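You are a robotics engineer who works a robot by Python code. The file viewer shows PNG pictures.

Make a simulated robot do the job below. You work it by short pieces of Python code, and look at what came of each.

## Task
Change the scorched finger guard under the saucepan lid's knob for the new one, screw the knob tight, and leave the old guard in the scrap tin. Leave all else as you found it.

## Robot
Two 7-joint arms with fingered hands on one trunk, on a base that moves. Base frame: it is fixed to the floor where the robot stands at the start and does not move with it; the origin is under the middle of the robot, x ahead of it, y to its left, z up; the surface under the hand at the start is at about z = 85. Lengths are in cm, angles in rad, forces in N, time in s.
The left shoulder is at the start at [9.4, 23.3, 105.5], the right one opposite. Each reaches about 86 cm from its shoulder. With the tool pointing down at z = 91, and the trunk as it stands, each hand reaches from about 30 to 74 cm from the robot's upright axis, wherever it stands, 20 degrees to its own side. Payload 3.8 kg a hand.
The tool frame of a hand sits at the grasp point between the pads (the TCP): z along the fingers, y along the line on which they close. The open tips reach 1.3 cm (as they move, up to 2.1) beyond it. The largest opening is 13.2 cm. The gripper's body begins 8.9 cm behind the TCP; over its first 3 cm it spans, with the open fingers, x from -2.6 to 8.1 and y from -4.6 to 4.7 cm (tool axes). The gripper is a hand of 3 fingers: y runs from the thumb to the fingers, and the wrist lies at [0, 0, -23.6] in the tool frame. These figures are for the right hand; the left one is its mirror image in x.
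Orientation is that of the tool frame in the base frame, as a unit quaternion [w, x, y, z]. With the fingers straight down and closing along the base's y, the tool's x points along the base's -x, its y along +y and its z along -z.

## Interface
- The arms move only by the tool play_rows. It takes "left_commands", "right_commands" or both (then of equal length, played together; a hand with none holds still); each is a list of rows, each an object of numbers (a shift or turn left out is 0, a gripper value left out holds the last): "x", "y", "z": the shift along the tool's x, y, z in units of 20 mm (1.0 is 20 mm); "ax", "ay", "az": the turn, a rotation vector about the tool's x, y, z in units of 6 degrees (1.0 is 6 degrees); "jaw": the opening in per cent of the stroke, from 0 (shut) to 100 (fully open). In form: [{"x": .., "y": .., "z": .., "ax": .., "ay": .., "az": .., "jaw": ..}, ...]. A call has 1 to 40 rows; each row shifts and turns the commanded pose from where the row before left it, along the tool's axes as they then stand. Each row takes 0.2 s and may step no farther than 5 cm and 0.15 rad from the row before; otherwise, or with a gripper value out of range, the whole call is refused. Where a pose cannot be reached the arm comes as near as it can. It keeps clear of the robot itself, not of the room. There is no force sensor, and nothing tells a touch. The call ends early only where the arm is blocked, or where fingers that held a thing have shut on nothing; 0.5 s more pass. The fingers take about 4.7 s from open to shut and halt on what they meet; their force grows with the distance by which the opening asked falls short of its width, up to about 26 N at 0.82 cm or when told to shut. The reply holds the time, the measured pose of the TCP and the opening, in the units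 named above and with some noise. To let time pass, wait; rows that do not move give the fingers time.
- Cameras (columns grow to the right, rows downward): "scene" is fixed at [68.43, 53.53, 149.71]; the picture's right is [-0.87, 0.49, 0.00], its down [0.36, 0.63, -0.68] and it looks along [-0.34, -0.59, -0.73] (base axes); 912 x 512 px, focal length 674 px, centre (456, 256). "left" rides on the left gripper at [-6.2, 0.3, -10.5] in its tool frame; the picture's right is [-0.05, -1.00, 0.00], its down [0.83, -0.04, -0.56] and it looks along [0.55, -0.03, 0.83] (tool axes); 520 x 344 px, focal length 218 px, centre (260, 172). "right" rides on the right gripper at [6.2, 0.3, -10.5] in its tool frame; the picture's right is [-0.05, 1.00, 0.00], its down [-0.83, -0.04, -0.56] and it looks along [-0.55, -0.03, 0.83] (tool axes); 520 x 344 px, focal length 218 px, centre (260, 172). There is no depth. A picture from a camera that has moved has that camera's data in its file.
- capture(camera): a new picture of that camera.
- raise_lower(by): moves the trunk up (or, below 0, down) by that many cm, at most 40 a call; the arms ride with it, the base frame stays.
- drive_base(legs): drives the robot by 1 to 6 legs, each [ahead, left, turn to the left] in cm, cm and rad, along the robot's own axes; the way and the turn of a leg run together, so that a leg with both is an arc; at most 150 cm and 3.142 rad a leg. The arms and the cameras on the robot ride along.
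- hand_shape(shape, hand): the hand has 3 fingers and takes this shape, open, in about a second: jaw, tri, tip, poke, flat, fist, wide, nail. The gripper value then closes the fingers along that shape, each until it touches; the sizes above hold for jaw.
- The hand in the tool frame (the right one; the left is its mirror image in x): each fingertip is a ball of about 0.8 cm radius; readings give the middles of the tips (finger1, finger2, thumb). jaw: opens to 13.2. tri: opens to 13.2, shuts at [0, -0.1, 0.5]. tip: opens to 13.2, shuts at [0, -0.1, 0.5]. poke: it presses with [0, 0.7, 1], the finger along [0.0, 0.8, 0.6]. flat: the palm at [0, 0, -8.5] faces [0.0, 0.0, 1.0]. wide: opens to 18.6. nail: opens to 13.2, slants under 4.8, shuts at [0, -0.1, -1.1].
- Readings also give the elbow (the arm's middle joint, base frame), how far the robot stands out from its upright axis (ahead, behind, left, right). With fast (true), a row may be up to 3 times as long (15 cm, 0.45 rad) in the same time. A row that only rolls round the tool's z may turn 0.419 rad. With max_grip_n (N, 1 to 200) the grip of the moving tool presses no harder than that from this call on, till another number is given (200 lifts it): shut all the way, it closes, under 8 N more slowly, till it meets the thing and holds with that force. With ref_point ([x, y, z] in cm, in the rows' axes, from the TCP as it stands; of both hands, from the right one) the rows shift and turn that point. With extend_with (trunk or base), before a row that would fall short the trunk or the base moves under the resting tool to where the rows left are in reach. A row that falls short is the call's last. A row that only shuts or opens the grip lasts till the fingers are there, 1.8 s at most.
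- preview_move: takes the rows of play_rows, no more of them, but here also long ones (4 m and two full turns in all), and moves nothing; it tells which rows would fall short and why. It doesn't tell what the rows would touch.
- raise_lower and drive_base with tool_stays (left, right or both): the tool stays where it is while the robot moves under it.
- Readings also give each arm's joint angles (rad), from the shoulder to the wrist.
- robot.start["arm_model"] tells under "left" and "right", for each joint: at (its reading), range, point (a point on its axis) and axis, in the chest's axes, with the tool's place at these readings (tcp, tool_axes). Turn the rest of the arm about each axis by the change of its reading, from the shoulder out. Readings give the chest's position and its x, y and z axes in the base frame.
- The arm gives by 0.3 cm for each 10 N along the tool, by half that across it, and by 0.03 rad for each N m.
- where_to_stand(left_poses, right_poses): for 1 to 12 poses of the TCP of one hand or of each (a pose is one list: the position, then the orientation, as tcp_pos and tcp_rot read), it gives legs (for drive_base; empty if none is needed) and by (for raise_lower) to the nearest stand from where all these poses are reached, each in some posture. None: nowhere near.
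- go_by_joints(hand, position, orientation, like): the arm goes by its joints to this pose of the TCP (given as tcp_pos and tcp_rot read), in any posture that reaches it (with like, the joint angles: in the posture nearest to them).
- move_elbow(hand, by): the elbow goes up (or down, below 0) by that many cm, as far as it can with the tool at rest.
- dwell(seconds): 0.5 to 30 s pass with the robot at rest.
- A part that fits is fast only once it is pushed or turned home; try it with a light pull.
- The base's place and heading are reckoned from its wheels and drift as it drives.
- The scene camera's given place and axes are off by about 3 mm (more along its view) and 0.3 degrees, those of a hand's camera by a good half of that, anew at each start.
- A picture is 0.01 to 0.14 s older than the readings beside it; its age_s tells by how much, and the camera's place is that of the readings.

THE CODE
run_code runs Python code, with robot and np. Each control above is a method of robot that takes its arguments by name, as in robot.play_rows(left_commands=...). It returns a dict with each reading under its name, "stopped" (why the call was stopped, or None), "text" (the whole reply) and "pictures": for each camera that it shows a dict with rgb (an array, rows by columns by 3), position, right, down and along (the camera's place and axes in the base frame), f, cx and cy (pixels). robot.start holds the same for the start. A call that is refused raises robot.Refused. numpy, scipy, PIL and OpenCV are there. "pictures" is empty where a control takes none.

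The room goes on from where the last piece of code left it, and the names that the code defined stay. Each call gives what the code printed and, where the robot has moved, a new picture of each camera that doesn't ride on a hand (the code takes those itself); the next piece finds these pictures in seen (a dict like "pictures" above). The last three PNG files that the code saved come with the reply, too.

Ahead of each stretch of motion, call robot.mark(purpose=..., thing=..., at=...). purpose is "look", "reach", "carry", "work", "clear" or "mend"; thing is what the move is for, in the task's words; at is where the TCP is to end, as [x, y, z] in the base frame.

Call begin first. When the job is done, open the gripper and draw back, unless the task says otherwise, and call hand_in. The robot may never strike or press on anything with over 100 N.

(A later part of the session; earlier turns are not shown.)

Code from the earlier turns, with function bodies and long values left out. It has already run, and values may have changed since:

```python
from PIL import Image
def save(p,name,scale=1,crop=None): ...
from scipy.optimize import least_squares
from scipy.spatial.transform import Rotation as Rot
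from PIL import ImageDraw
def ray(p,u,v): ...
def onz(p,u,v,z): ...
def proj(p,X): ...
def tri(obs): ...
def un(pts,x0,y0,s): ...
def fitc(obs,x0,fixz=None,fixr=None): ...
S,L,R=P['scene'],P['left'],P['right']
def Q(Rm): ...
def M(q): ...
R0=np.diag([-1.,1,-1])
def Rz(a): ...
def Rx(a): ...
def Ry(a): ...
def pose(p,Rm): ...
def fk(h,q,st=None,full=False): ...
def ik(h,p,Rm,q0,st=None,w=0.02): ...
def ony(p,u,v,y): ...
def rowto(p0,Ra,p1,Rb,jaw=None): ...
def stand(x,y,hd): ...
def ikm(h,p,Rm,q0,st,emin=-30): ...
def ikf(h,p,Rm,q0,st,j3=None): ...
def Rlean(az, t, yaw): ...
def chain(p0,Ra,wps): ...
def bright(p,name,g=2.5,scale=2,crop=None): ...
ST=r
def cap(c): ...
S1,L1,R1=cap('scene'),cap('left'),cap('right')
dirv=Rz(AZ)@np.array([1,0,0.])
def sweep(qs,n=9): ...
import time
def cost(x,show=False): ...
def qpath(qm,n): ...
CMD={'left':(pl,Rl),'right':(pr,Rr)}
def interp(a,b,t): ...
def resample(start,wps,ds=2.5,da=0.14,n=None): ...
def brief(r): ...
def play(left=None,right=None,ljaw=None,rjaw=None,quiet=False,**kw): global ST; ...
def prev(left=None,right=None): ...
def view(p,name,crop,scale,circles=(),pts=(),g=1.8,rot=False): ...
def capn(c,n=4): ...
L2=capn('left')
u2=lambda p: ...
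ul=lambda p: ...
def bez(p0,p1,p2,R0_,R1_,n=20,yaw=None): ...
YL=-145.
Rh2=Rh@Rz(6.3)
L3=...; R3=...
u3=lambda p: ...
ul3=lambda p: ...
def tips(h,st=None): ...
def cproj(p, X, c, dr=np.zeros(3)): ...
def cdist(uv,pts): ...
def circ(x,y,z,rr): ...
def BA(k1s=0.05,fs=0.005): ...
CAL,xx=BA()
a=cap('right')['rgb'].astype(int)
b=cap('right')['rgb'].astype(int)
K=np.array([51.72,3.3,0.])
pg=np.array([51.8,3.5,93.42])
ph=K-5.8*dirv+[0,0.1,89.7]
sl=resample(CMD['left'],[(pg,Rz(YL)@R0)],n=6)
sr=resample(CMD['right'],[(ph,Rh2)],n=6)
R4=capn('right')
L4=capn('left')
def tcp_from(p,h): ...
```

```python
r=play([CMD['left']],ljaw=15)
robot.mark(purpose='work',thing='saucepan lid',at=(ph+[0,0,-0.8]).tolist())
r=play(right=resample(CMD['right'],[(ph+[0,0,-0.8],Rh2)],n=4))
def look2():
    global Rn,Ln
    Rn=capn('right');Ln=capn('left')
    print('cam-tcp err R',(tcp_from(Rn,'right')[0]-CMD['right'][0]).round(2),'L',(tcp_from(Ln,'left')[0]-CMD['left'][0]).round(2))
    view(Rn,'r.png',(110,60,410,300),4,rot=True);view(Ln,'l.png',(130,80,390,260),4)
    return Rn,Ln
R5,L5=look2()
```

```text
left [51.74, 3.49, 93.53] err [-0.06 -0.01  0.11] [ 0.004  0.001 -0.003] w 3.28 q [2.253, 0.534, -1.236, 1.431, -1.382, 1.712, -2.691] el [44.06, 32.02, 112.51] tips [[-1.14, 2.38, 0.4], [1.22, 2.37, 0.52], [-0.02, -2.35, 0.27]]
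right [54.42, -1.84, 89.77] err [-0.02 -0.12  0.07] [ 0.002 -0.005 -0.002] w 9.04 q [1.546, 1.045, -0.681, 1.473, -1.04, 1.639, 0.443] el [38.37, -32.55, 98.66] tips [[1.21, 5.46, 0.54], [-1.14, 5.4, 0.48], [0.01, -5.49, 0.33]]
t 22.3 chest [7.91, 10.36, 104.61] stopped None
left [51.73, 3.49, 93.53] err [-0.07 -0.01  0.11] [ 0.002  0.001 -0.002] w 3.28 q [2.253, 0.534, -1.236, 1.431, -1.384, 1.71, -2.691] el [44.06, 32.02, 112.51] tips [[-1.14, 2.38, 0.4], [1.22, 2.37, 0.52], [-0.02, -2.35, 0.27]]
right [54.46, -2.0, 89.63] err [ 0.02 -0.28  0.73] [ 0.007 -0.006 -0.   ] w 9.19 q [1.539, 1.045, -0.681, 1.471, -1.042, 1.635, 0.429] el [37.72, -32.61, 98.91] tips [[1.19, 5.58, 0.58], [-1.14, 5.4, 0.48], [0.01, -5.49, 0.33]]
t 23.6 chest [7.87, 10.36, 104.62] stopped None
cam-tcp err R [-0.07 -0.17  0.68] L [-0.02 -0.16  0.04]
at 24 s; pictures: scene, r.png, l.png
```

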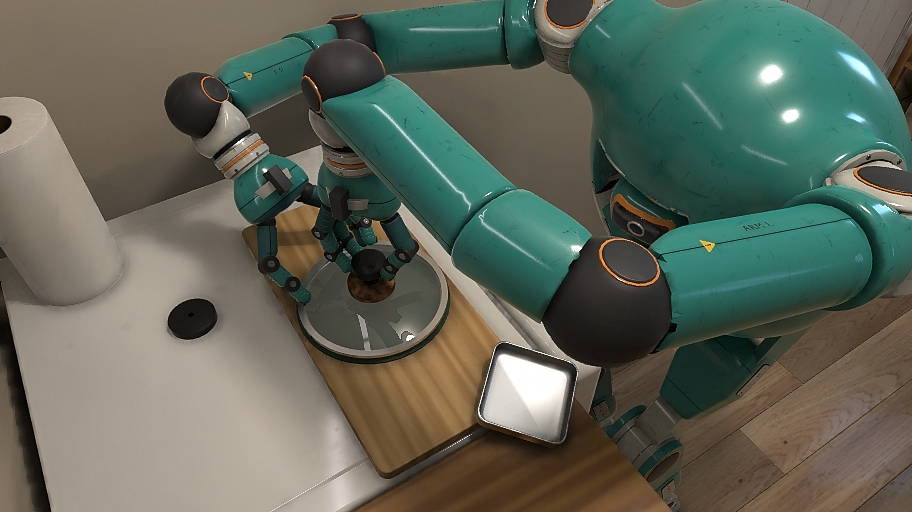

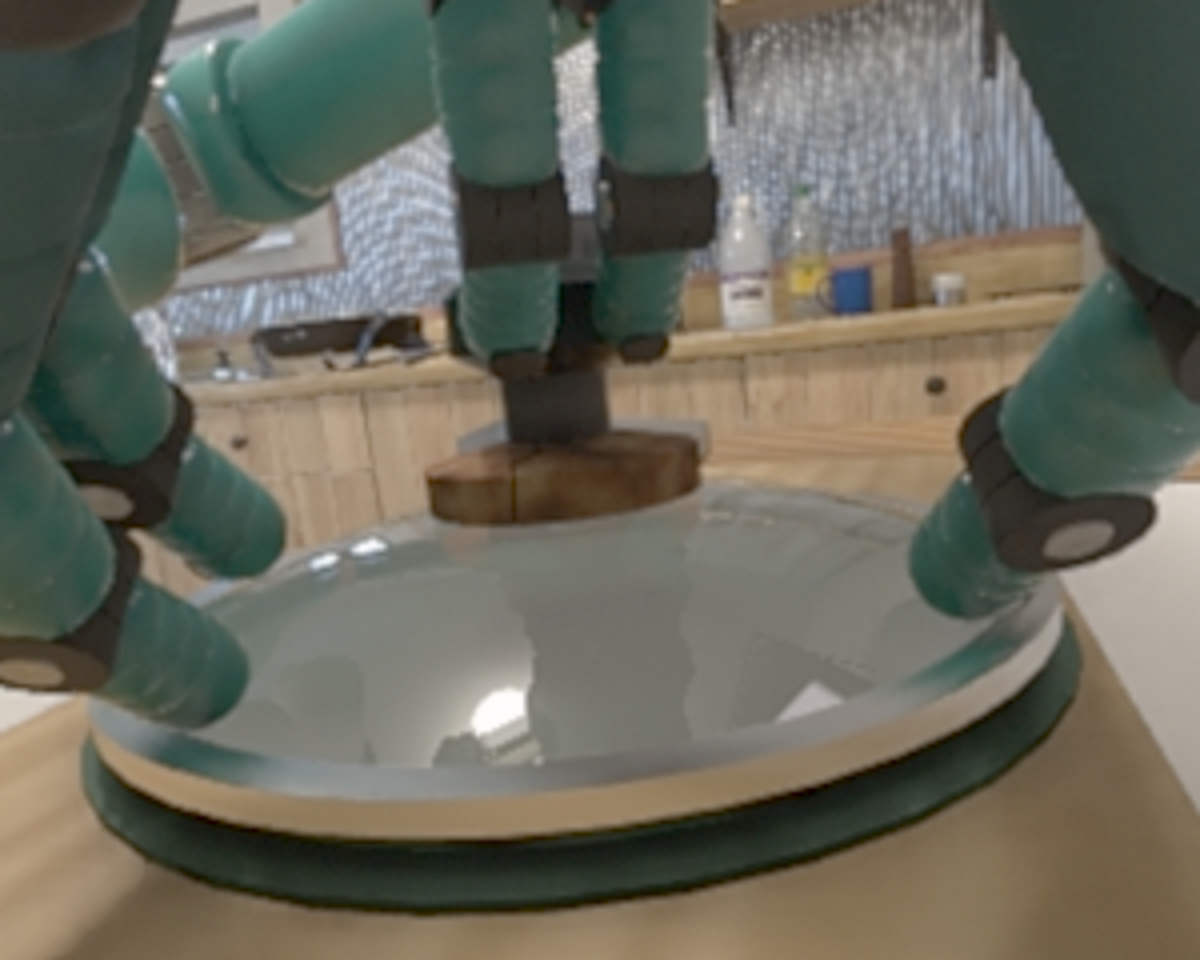

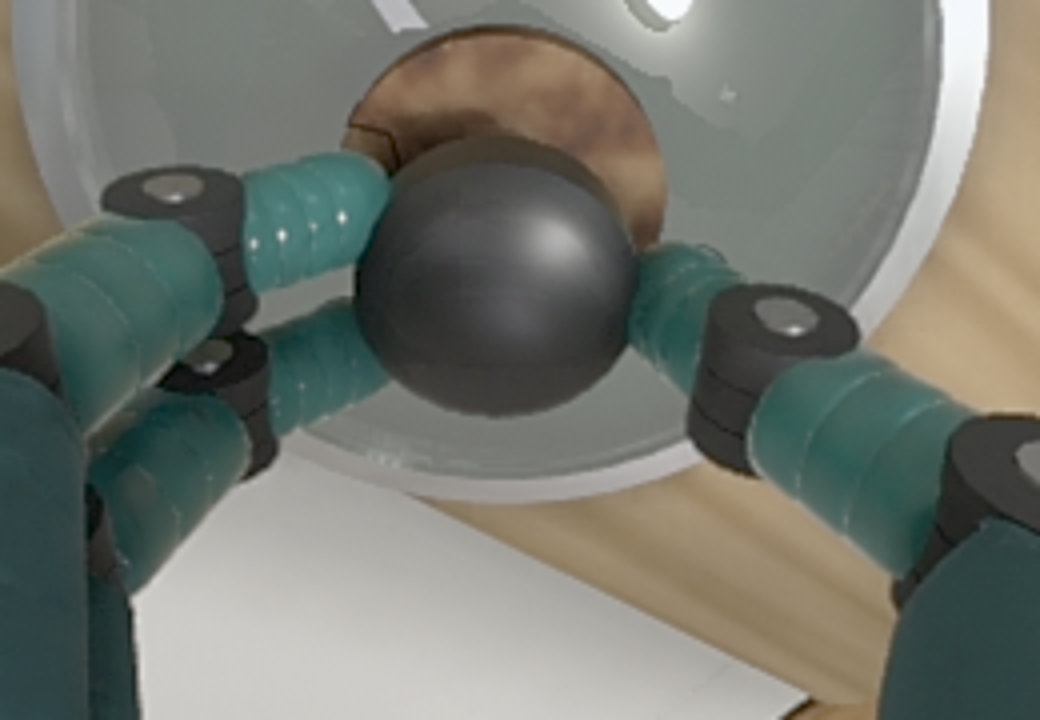

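```python
ck=np.array([0.03,0.12,0])
AX=CMD['left'][0]+CMD['left'][1]@ck
yawL=YL;dzL=0.
def kp(y,dz): 
    Rm=Rz(y)@R0;return (AX-Rm@ck+[0,0,dz],Rm)
def turn(y1,dz1,step=12,**kw):
    global yawL,dzL
    n=max(1,int(np.ceil(abs(y1-yawL)/step)))
    s=[kp(yawL+(y1-yawL)*t,dzL+(dz1-dzL)*t) for t in np.linspace(0,1,n+1)[1:]]
    r=play(s,**kw);yawL=y1;dzL=dz1;return r
robot.mark(purpose='work',thing="saucepan lid's knob",at=AX.tolist())
r=turn(YL+90,0.04,7.5)
R6,L6=look2()
```

```text
left [51.41, 3.34, 93.51] err [-0.4   0.01  0.05] [-0.003 -0.001  0.002] w 3.28 q [2.314, 0.548, -1.328, 1.433, -1.311, 1.639, -1.127] el [43.71, 31.91, 114.26] tips [[-1.14, 2.38, 0.4], [1.22, 2.37, 0.52], [-0.02, -2.35, 0.27]]
right [54.28, -2.02, 89.42] err [-0.16 -0.3   0.52] [ 0.004 -0.002  0.005] w 9.21 q [1.541, 1.045, -0.682, 1.47, -1.04, 1.641, 0.431] el [38.06, -32.45, 98.81] tips [[1.21, 5.58, 0.47], [-1.14, 5.4, 0.48], [-0.03, -5.63, 0.27]]
t 26.4 chest [7.94, 10.33, 104.72] stopped None
cam-tcp err R [-0.24 -0.25  0.63] L [-0.26 -0.03 -0.1 ]
at 26 s; pictures: scene, r.png, l.png
```

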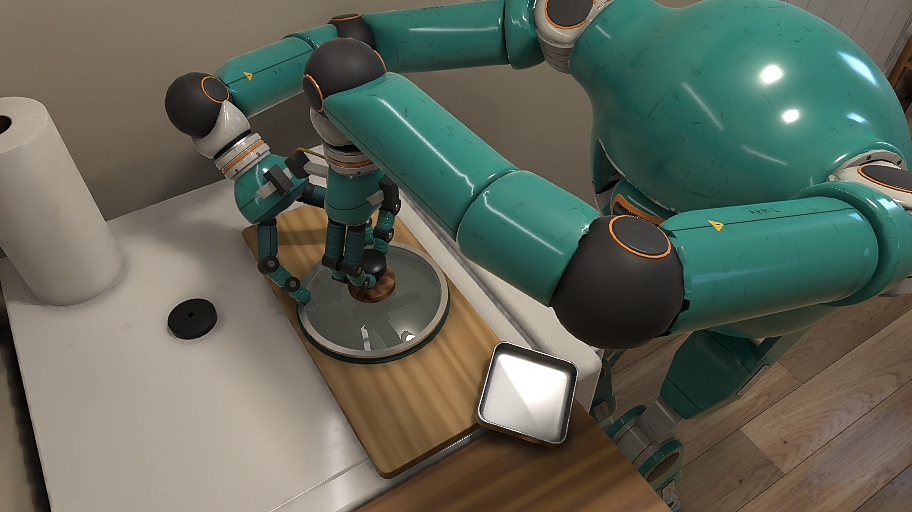

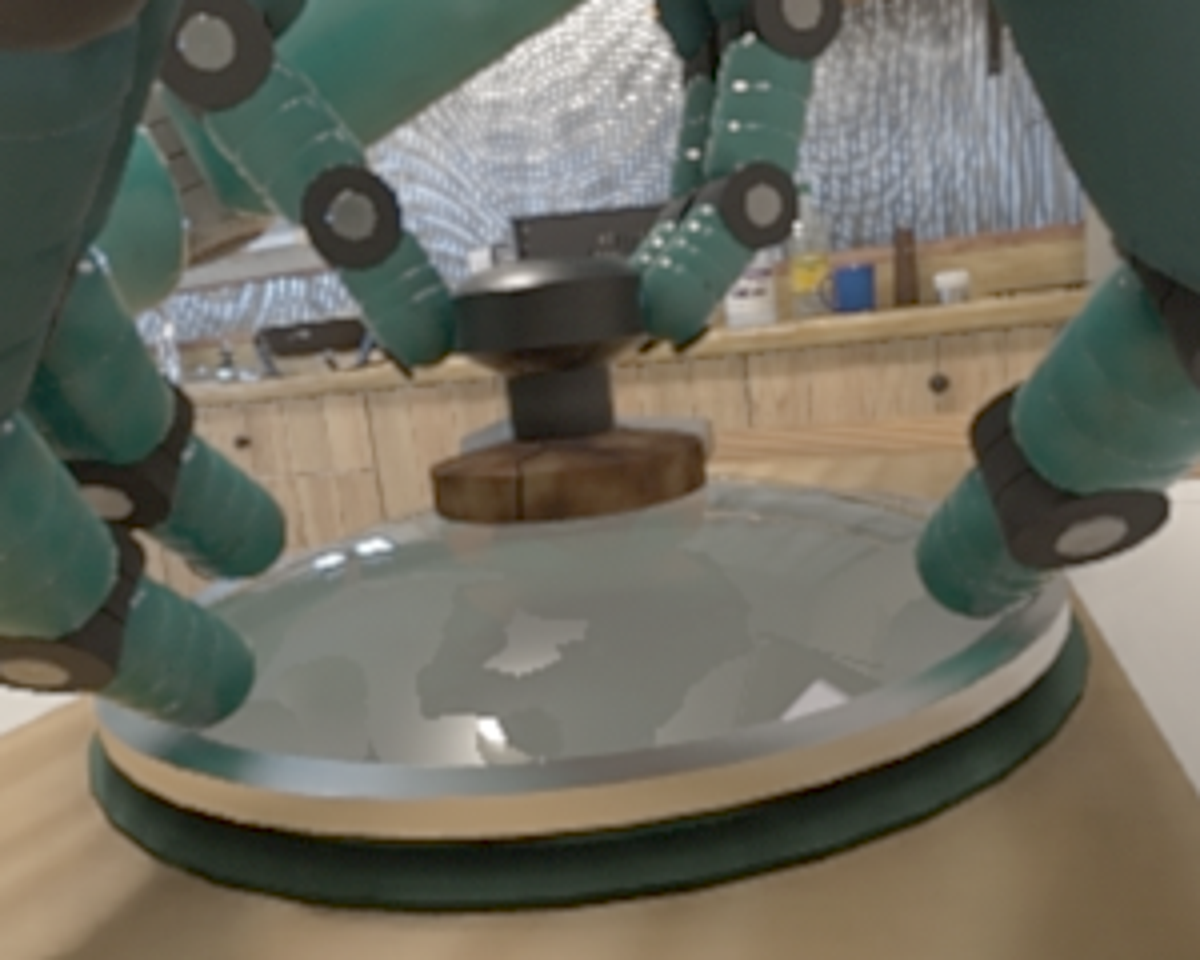

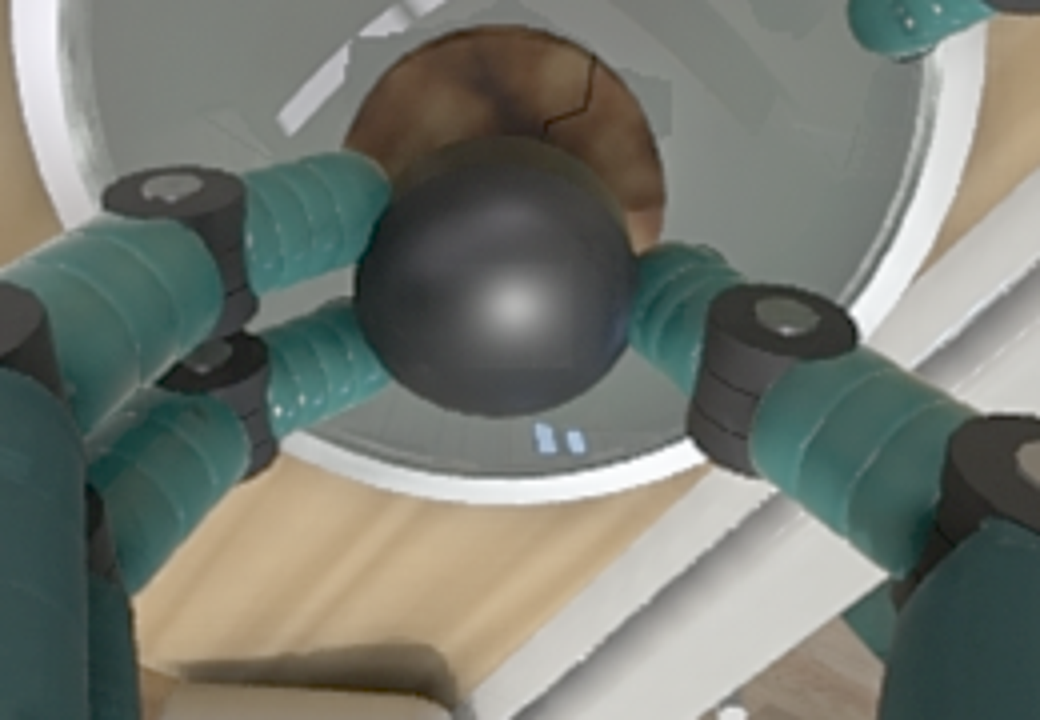

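```python
AX=AX+[-0.15,0,0]
r=turn(175,0.22,12)
R7,L7=look2()
def strip(ps,name,crop=(200,150,330,250),scale=6,rot=True):
    ims=[]
    for p in ps:
        view(p,'tmp.jpg',crop,scale,rot=rot);ims.append(Image.open('tmp.jpg').copy())
    W=Image.new('RGB',(sum(i.width for i in ims),ims[0].height))
    for k,i in enumerate(ims): W.paste(i,(k*i.width,0))
    W.save(name)
strip([R5,R6,R7],'z.png',(225,160,315,245),6)
```

```text
left [51.56, 3.62, 93.61] err [-0.16  0.08 -0.03] [ 0.004 -0.     0.001] w 3.28 q [2.635, 0.555, -1.817, 1.44, -0.93, 1.321, 2.733] el [39.97, 30.42, 123.12] tips [[-1.14, 2.38, 0.4], [1.18, 2.35, 0.54], [-0.02, -2.35, 0.27]]
right [54.3, -2.0, 89.53] err [-0.14 -0.28  0.63] [ 0.005 -0.004  0.009] w 9.14 q [1.539, 1.044, -0.682, 1.47, -1.038, 1.642, 0.424] el [38.06, -32.45, 98.81] tips [[1.21, 5.29, 0.55], [-1.14, 5.4, 0.48], [0.04, -5.35, 0.42]]
t 30.9 chest [7.99, 10.29, 104.71] stopped None
cam-tcp err R [-0.28 -0.24  0.74] L [-0.07 -0.19 -0.03]
at 31 s; pictures: scene, r.png, l.png, z.png
```

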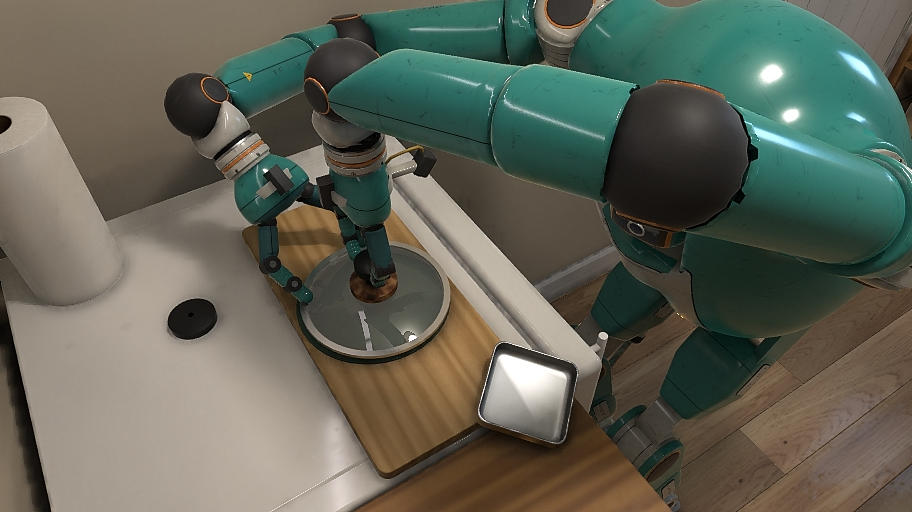

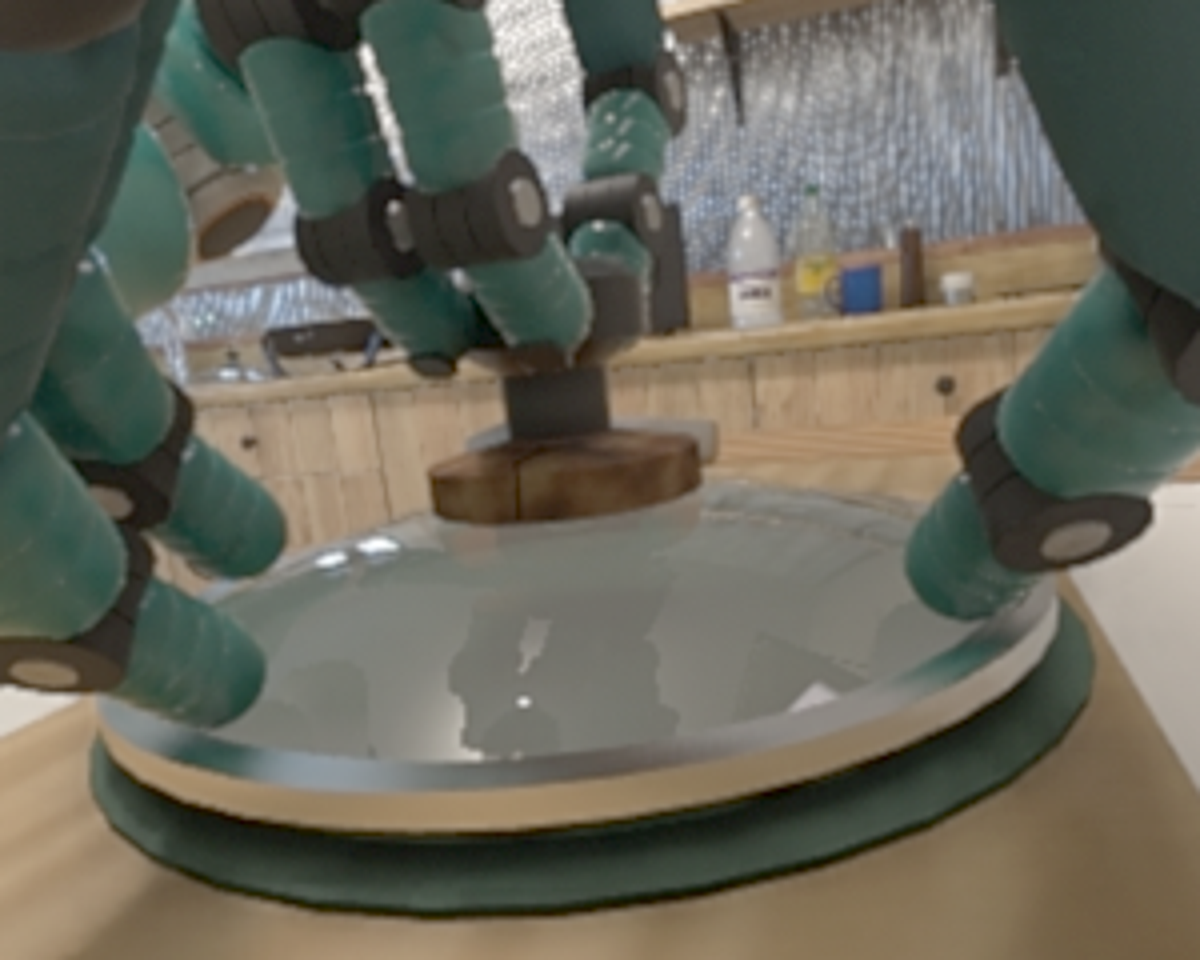

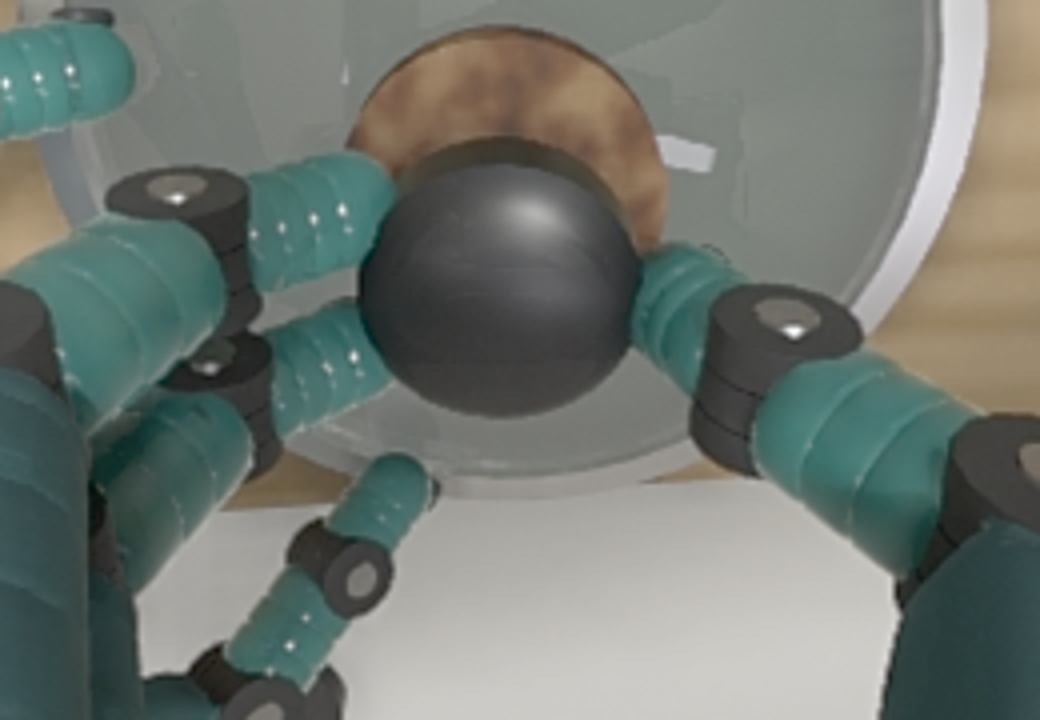

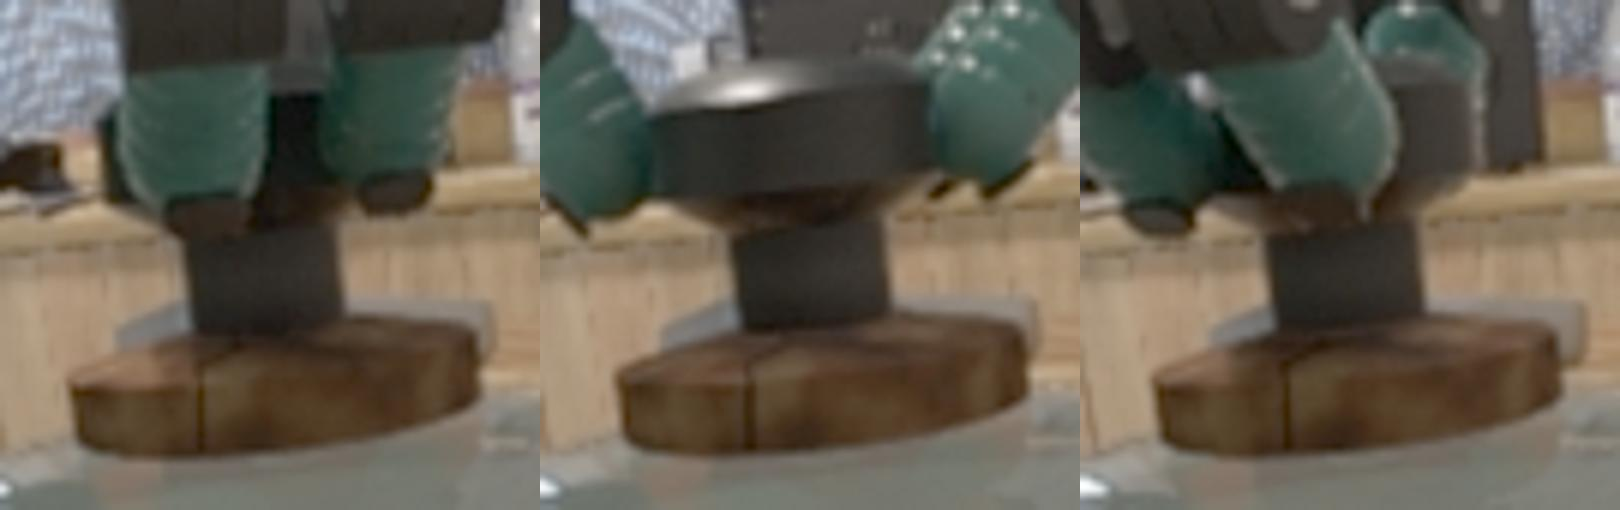

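```python
r=turn(183,0.5,4)
R8,L8=look2()
strip([R6,R7,R8],'z.png',(225,160,315,245),6)
```

```text
left [51.56, 3.47, 93.73] err [-0.15 -0.07 -0.19] [0.002 0.004 0.002] w 3.27 q [2.649, 0.553, -1.838, 1.438, -0.908, 1.309, 2.861] el [39.52, 30.32, 123.33] tips [[-1.14, 2.38, 0.4], [1.13, 2.41, 0.51], [-0.02, -2.35, 0.27]]
right [54.29, -2.04, 89.57] err [-0.15 -0.32  0.67] [ 0.008 -0.004  0.013] w 9.31 q [1.539, 1.044, -0.681, 1.47, -1.038, 1.642, 0.422] el [38.06, -32.45, 98.81] tips [[1.23, 5.4, 0.57], [-1.14, 5.4, 0.48], [0.04, -5.35, 0.42]]
t 31.8 chest [7.98, 10.27, 104.71] stopped None
cam-tcp err R [-0.29 -0.27  0.79] L [-0.16 -0.2  -0.31]
at 32 s; pictures: scene, r.png, l.png, z.png
```

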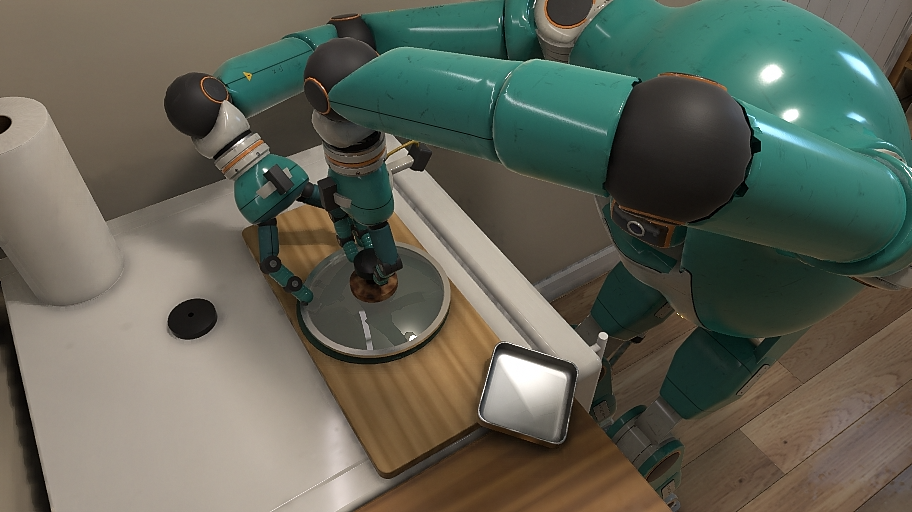

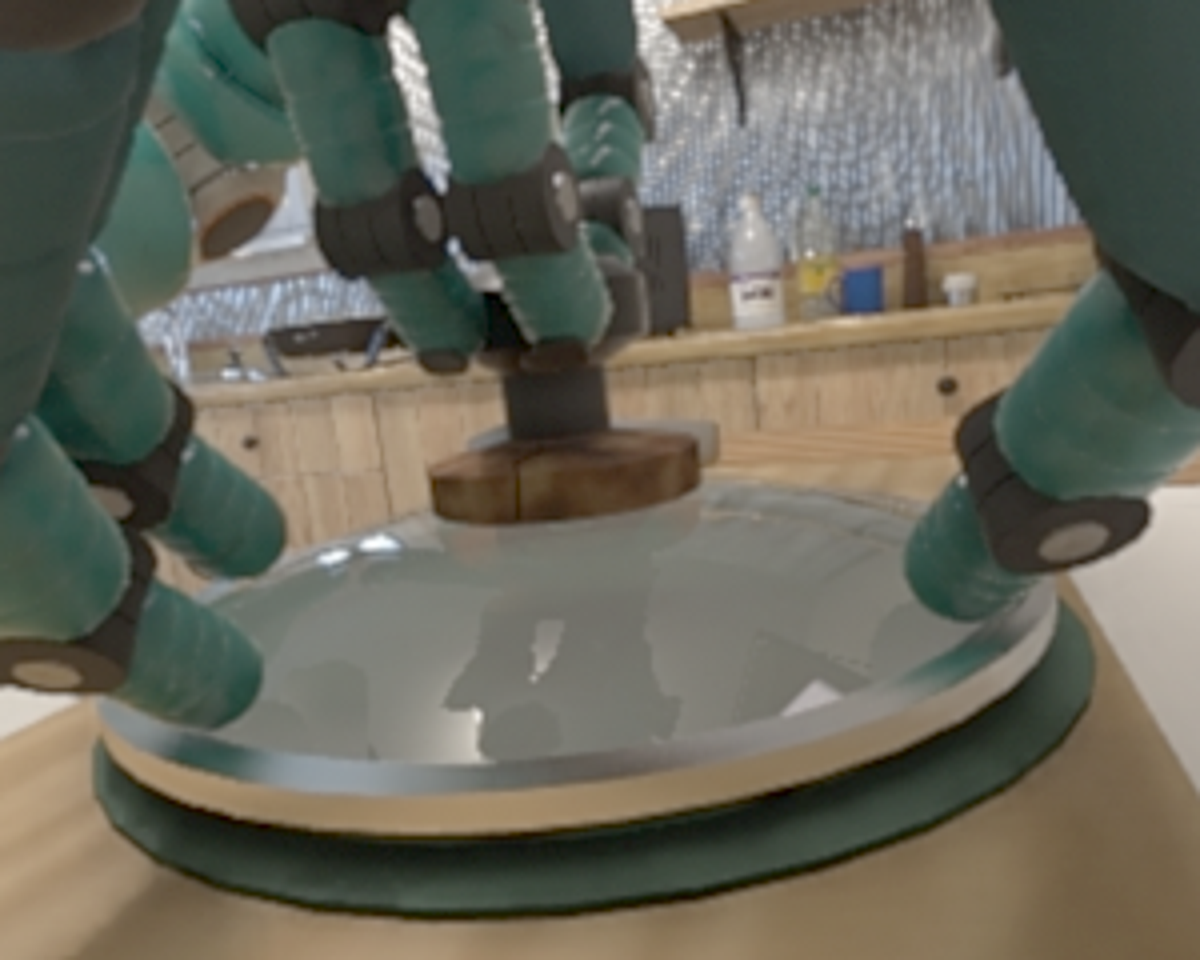

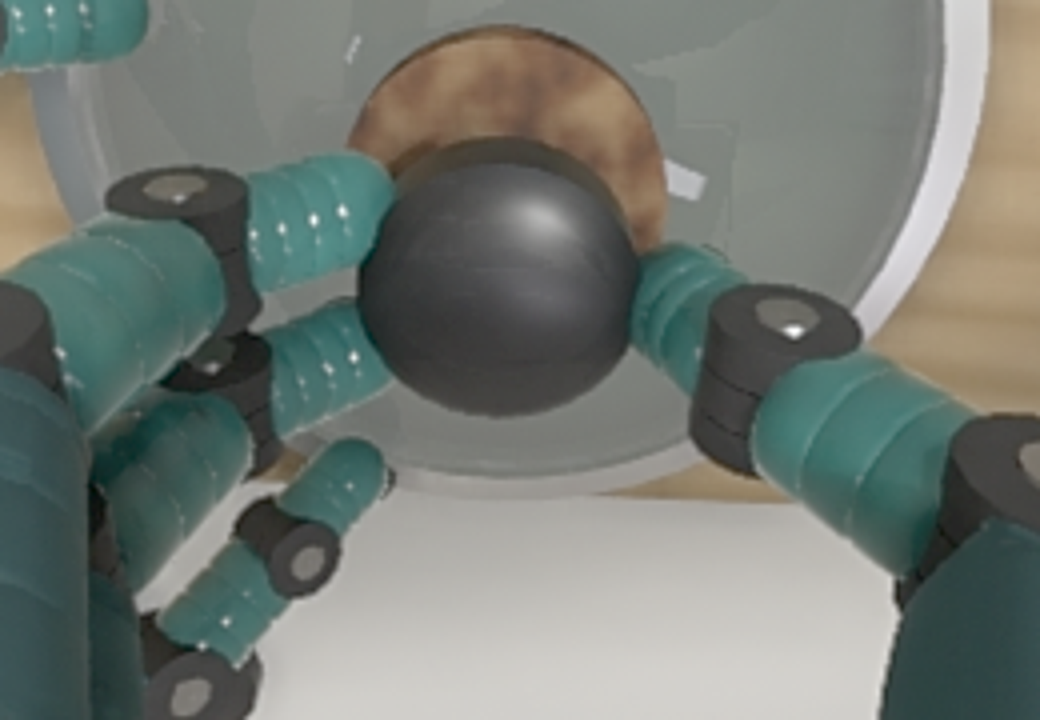

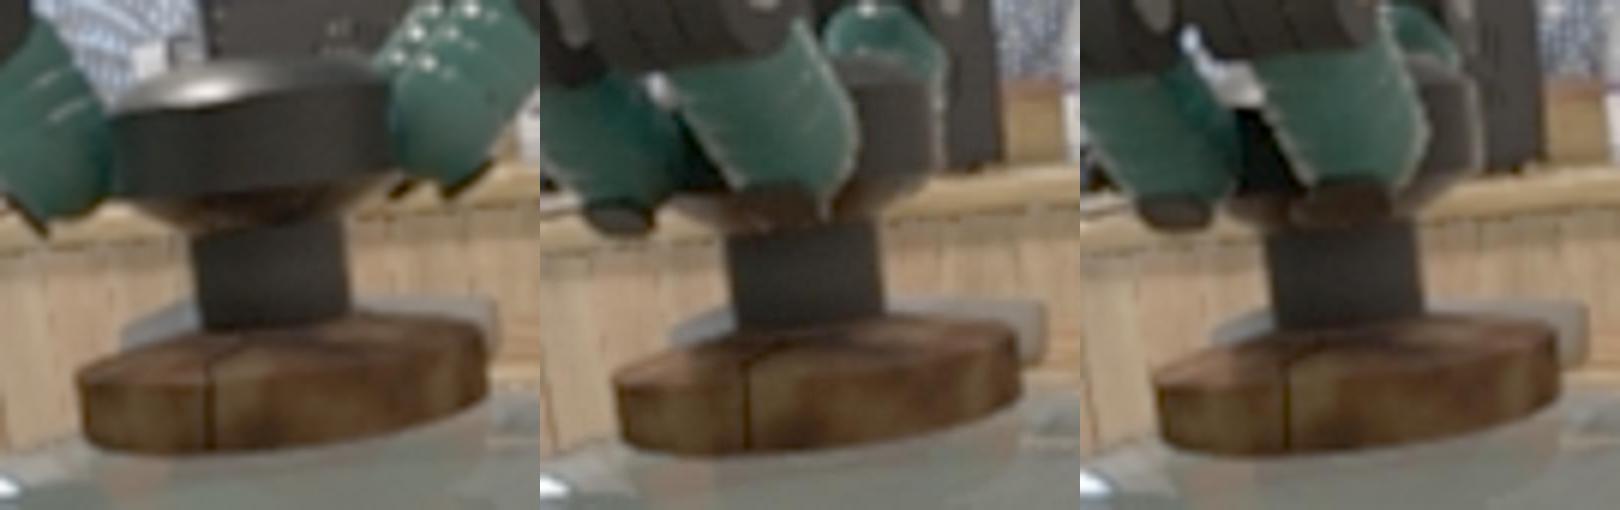

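```python
def regrip(y1,dz,jopen=39,jshut=15,shift=(0,0,0)):
    global yawL,dzL,AX
    p0,Ra=kp(yawL,dz);n=int(np.ceil(abs(y1-yawL)/23.5))
    s=[(p0,Ra),(p0,Ra)]+[(p0,Rz(yawL+(y1-yawL)*t)@R0) for t in np.linspace(0,1,n+1)[1:]]
    s+=[s[-1]]
    r=play(s,ljaw=[jopen]*(len(s)-1)+[jshut]);yawL=y1;dzL=dz
    AX=CMD['left'][0]+CMD['left'][1]@ck-[0,0,dz];return r
_rowto=rowto
def rowto(p0,Ra,p1,Rb,jaw=None):
    r=_rowto(p0,Ra,p1,Rb,jaw);return {k:(0.0 if abs(v)<1e-7 else v) for k,v in r.items()}
robot.mark(purpose='work',thing="saucepan lid's knob",at=AX.tolist())
r=regrip(-150,0.1)
R9,L9=look2()
```

```text
left [51.48, 3.35, 93.56] err [-0.23 -0.19  0.04] [ 0.002 -0.001 -0.004] w 3.24 q [2.243, 0.531, -1.22, 1.436, -1.393, 1.721, -2.773] el [44.15, 32.15, 112.41] tips [[-1.17, 2.2, 0.51], [1.13, 2.41, 0.51], [-0.01, -2.44, 0.42]]
right [54.31, -2.01, 89.51] err [-0.13 -0.29  0.61] [ 0.008 -0.005  0.005] w 9.27 q [1.534, 1.045, -0.681, 1.475, -1.04, 1.634, 0.428] el [38.1, -32.54, 98.74] tips [[1.26, 5.37, 0.51], [-1.14, 5.4, 0.48], [0.05, -5.71, 0.43]]
t 37.5 chest [7.94, 10.28, 104.73] stopped None
cam-tcp err R [-0.21 -0.27  0.79] L [-0.19 -0.11 -0.01]
at 37 s; pictures: scene, r.png, l.png
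```

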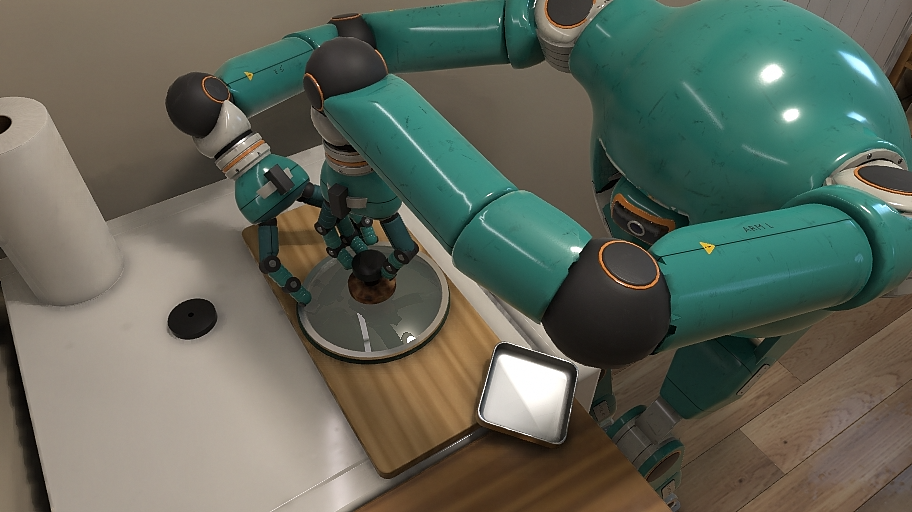

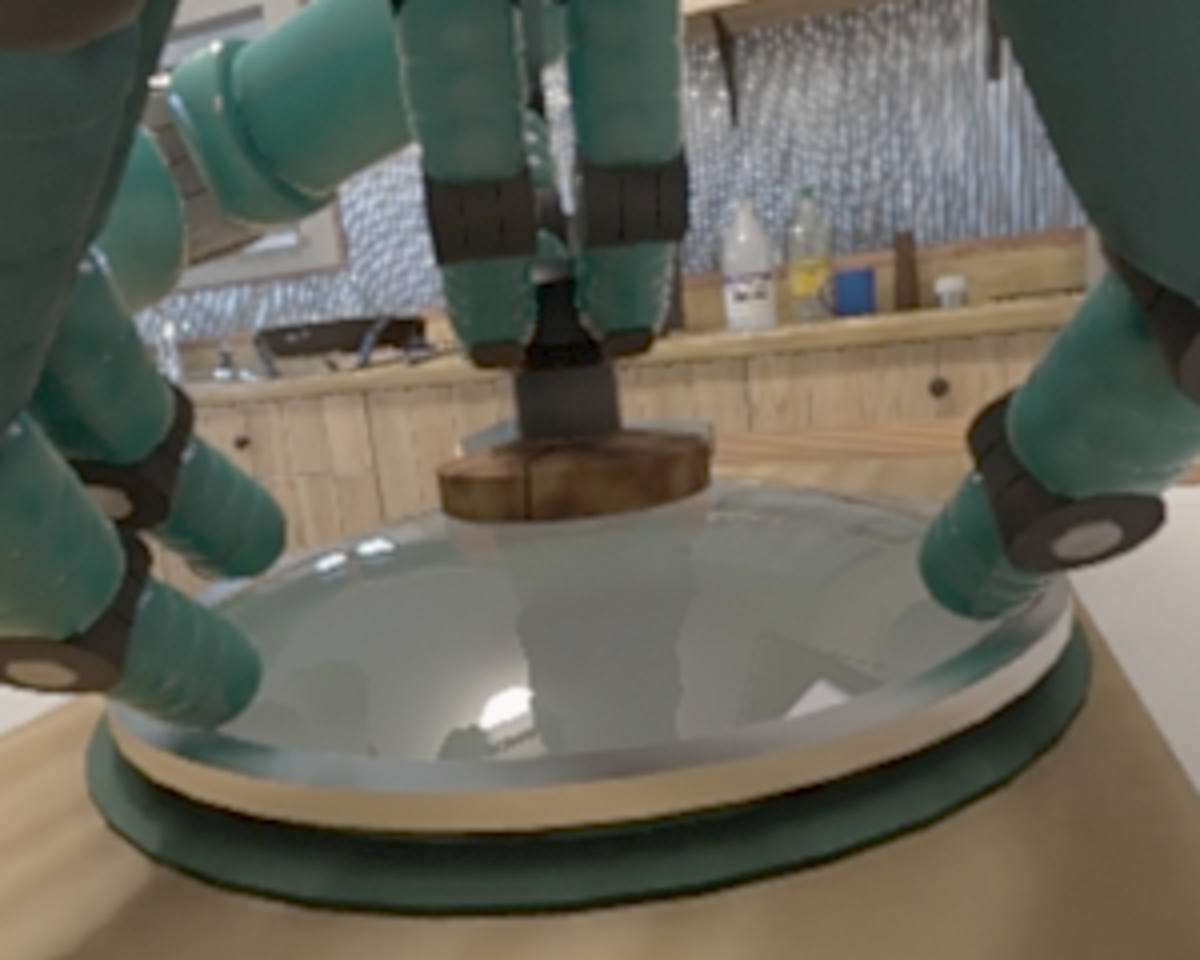

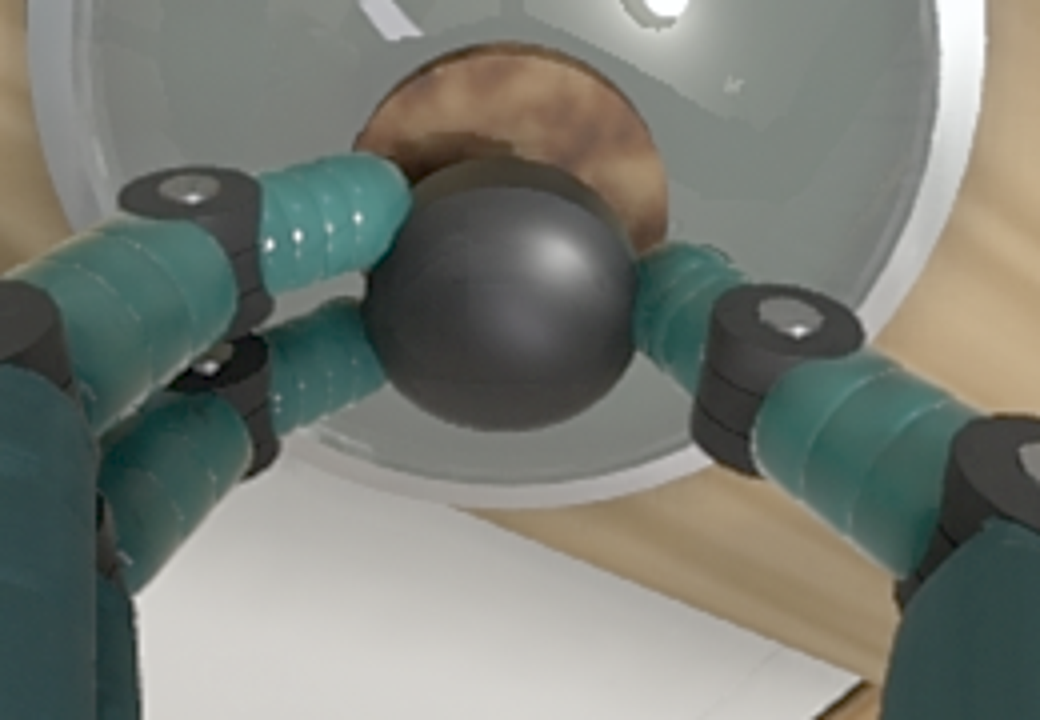

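```python
from scipy.ndimage import map_coordinates,gaussian_filter
def toolcam(p,h):
    s=-1 if h=='left' else 1
    q=dict(p);q['position']=np.array([s*6.2,0.3,-10.5]);q['right']=np.array([-0.0515,s*0.9987,0]);q['down']=np.array([-s*0.8307,-0.043,-0.555]);q['along']=np.array([-s*0.5544,-0.0285,0.8318]);q['cam']=h;q['ep']=1
    return q
def edges(p,uv,cen,w=3):
    im=gaussian_filter(np.sqrt(p['rgb'].astype(float)),(0.6,0.6,0));out=[]
    t=np.linspace(-w,w,int(20*w)+1)
    for q in uv:
        n=(q-cen)/np.linalg.norm(q-cen);xy=q+t[:,None]*n
        v=np.stack([map_coordinates(im[...,k],[xy[:,1]-.5,xy[:,0]-.5],order=3,mode='nearest') for k in range(3)],1)
        g=np.linalg.norm(np.gradient(v,axis=0),axis=1);out.append(xy[g.argmax()])
    return np.array(out)
def cpts(x,y,z,rr,angs):
    a=np.radians(angs);return np.c_[x+rr*np.cos(a),y+rr*np.sin(a),np.full(len(a),z)]
def fitcirc(p,c,x0,angs,free=(0,1),w=3,name=None,crop=None,scale=6,it=2):
    x=np.array(x0,float);free=list(free)
    for k in range(it):
        e=edges(p,cproj(p,cpts(*x,angs),c),cproj(p,x[:3],c)[0],w if k==0 else 1.5)
        def f(y):
            z=x.copy();z[free]=y;return cdist(cproj(p,circ(*z),c),e)
        s=least_squares(f,x[free],loss='soft_l1',f_scale=0.3);x[free]=s.x
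    if name:
        view(p,name,crop,scale);im=Image.open(name);d=ImageDraw.Draw(im)
        for u,v in (cproj(p,circ(*x),c)[::4]-crop[:2])*scale: d.ellipse([u-1,v-1,u+1,v+1],fill=(255,0,0))
        for u,v in (e-crop[:2])*scale: d.ellipse([u-2,v-2,u+2,v+2],fill=(0,255,0))
        im.save(name)
    return x.round(3),np.sqrt(np.mean(s.fun**2)).round(2)
ang=np.r_[np.arange(-70,31,8),np.arange(85,100,5)]
for p,x0 in [(L4,0.03),(L5,.03),(L6,.03),(L7,.03),(L9,.3)]:
    print(fitcirc(toolcam(p,'left'),CAL[0],[x0,0.1,-0.1,1.95],ang,name='l.png',crop=(200,100,320,210),scale=8),fitcirc(toolcam(p,'left'),CAL[0],[x0,0.1,3.95,2.73],np.arange(140,225,6)),fitcirc(toolcam(p,'left'),CAL[0],[x0,0.1,5.55,8.96],np.r_[np.arange(-140,-60,5),np.arange(-30,10,5)],free=(0,1,2)))
```

```text
(array([-0.219,  0.154, -0.1  ,  1.95 ]), np.float64(0.19)) (array([-0.051,  0.075,  3.95 ,  2.73 ]), np.float64(0.78)) (array([-0.18 ,  0.222,  5.673,  8.96 ]), np.float64(0.34))
(array([-0.172,  0.15 , -0.1  ,  1.95 ]), np.float64(0.17)) (array([-0.176,  0.145,  3.95 ,  2.73 ]), np.float64(0.57)) (array([-0.2  ,  0.201,  5.594,  8.96 ]), np.float64(0.31))
(array([-0.158,  0.15 , -0.1  ,  1.95 ]), np.float64(0.17)) (array([-0.17 ,  0.136,  3.95 ,  2.73 ]), np.float64(0.1)) (array([-0.15 ,  0.194,  5.609,  8.96 ]), np.float64(0.61))
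(array([-0.157,  0.102, -0.1  ,  1.95 ]), np.float64(0.14)) (array([-0.156,  0.109,  3.95 ,  2.73 ]), np.float64(0.13)) (array([-0.124,  0.133,  5.738,  8.96 ]), np.float64(0.22))
(array([ 0.105,  0.057, -0.1  ,  1.95 ]), np.float64(0.16)) (array([0.093, 0.035, 3.95 , 2.73 ]), np.float64(0.63)) (array([0.143, 0.069, 5.755, 8.96 ]), np.float64(0.37))
at 37 s; pictures: l.png
```

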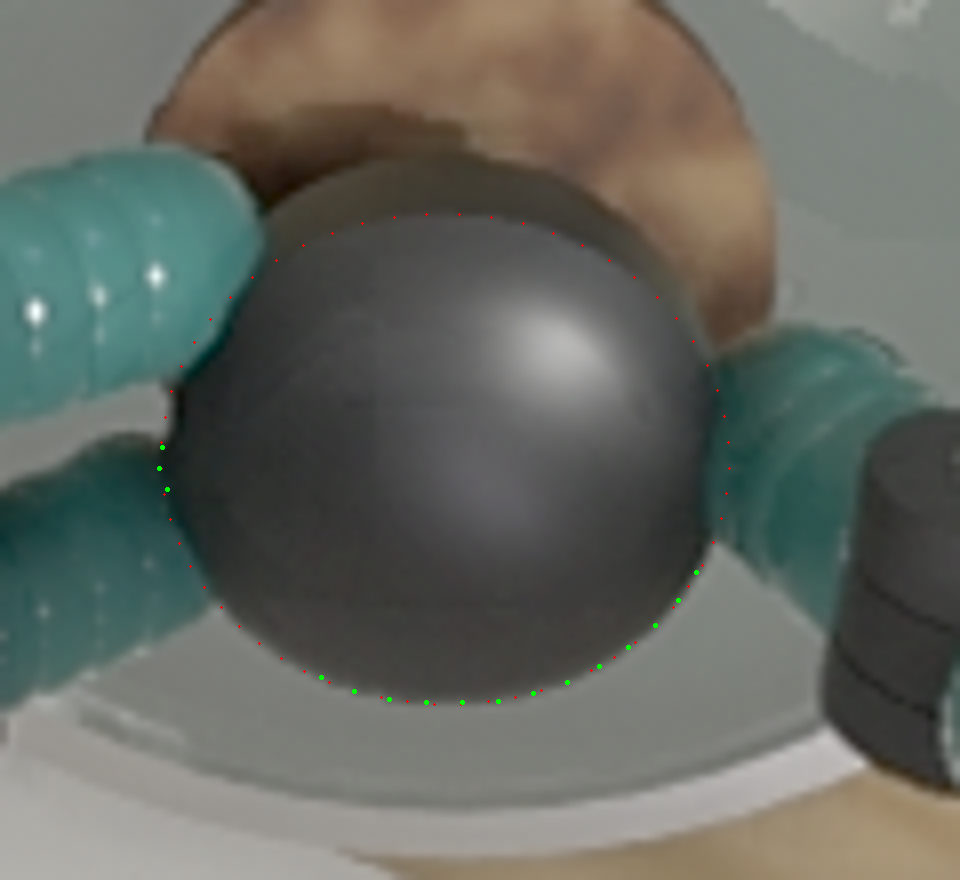

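```python
ck=np.array([0.15,0.06,0]);AX=CMD['left'][0]+CMD['left'][1]@ck-[0,0,dzL]
rimang=np.r_[np.arange(-140,-60,5),np.arange(-30,10,5)]
def gap(p):
    q=toolcam(p,'left');k=fitcirc(q,CAL[0],[0.1,0.06,-0.1,1.95],ang)[0]
    g=fitcirc(q,CAL[0],[k[0],k[1],4.1,2.73],np.arange(160,235,5),free=(2,),w=3)
    return k[:2],g[0][2],g[1]
for p in [L5,L6,L7,L8,L9]: print(gap(p))
Rs=[R9]
for y,dz in [(-70,0.4),(10,0.45),(95,0.5),(180,0.55)]:
    r=turn(y,dz,12,quiet=True)
    a=capn('right',2);b=capn('left',2);Rs.append(a);g=gap(b)
    print(y,(np.array(r['left_tcp_pos'])-CMD['left'][0]).round(2),g)
    if r['stopped']: break
brief(r)
strip(Rs[1:],'z.png',(232,160,307,245),5)
R10,L10=look2()
```

```text
(array([-0.171,  0.153]), np.float64(3.988), np.float64(0.17))
(array([-0.158,  0.152]), np.float64(4.032), np.float64(0.15))
(array([-0.156,  0.1  ]), np.float64(3.945), np.float64(0.18))
(array([-0.173,  0.111]), np.float64(3.871), np.float64(0.38))
(array([0.106, 0.057]), np.float64(4.034), np.float64(0.24))
-70 [-0.14 -0.15 -0.13] (array([0.077, 0.109]), np.float64(3.847), np.float64(0.19))
10 [-0.17 -0.21 -0.11] (array([0.074, 0.085]), np.float64(3.762), np.float64(0.09))
95 [-0.16 -0.06 -0.09] (array([0.07 , 0.053]), np.float64(3.925), np.float64(0.31))
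180 [-0.24 -0.19 -0.14] (array([0.085, 0.06 ]), np.float64(4.096), np.float64(0.46))
left [51.48, 3.43, 93.83] err [-0.24 -0.19 -0.14] [ 0.002 -0.     0.   ] w 3.14 q [2.648, 0.552, -1.827, 1.438, -0.916, 1.318, 2.81] el [39.92, 30.43, 123.49] tips [[-1.21, 2.25, 0.45], [1.13, 2.41, 0.51], [-0.03, -2.4, 0.43]]
right [54.35, -1.95, 89.51] err [-0.09 -0.23  0.61] [ 0.008 -0.008  0.007] w 9.26 q [1.536, 1.045, -0.681, 1.473, -1.04, 1.635, 0.426] el [37.87, -32.61, 98.63] tips [[1.22, 5.42, 0.53], [-1.14, 5.4, 0.48], [0.05, -5.5, 0.43]]
t 45.2 chest [7.83, 10.27, 104.71] stopped None
cam-tcp err R [-0.11 -0.24  0.77] L [-0.16 -0.11 -0.12]
at 45 s; pictures: scene, z.png, r.png, l.png
```

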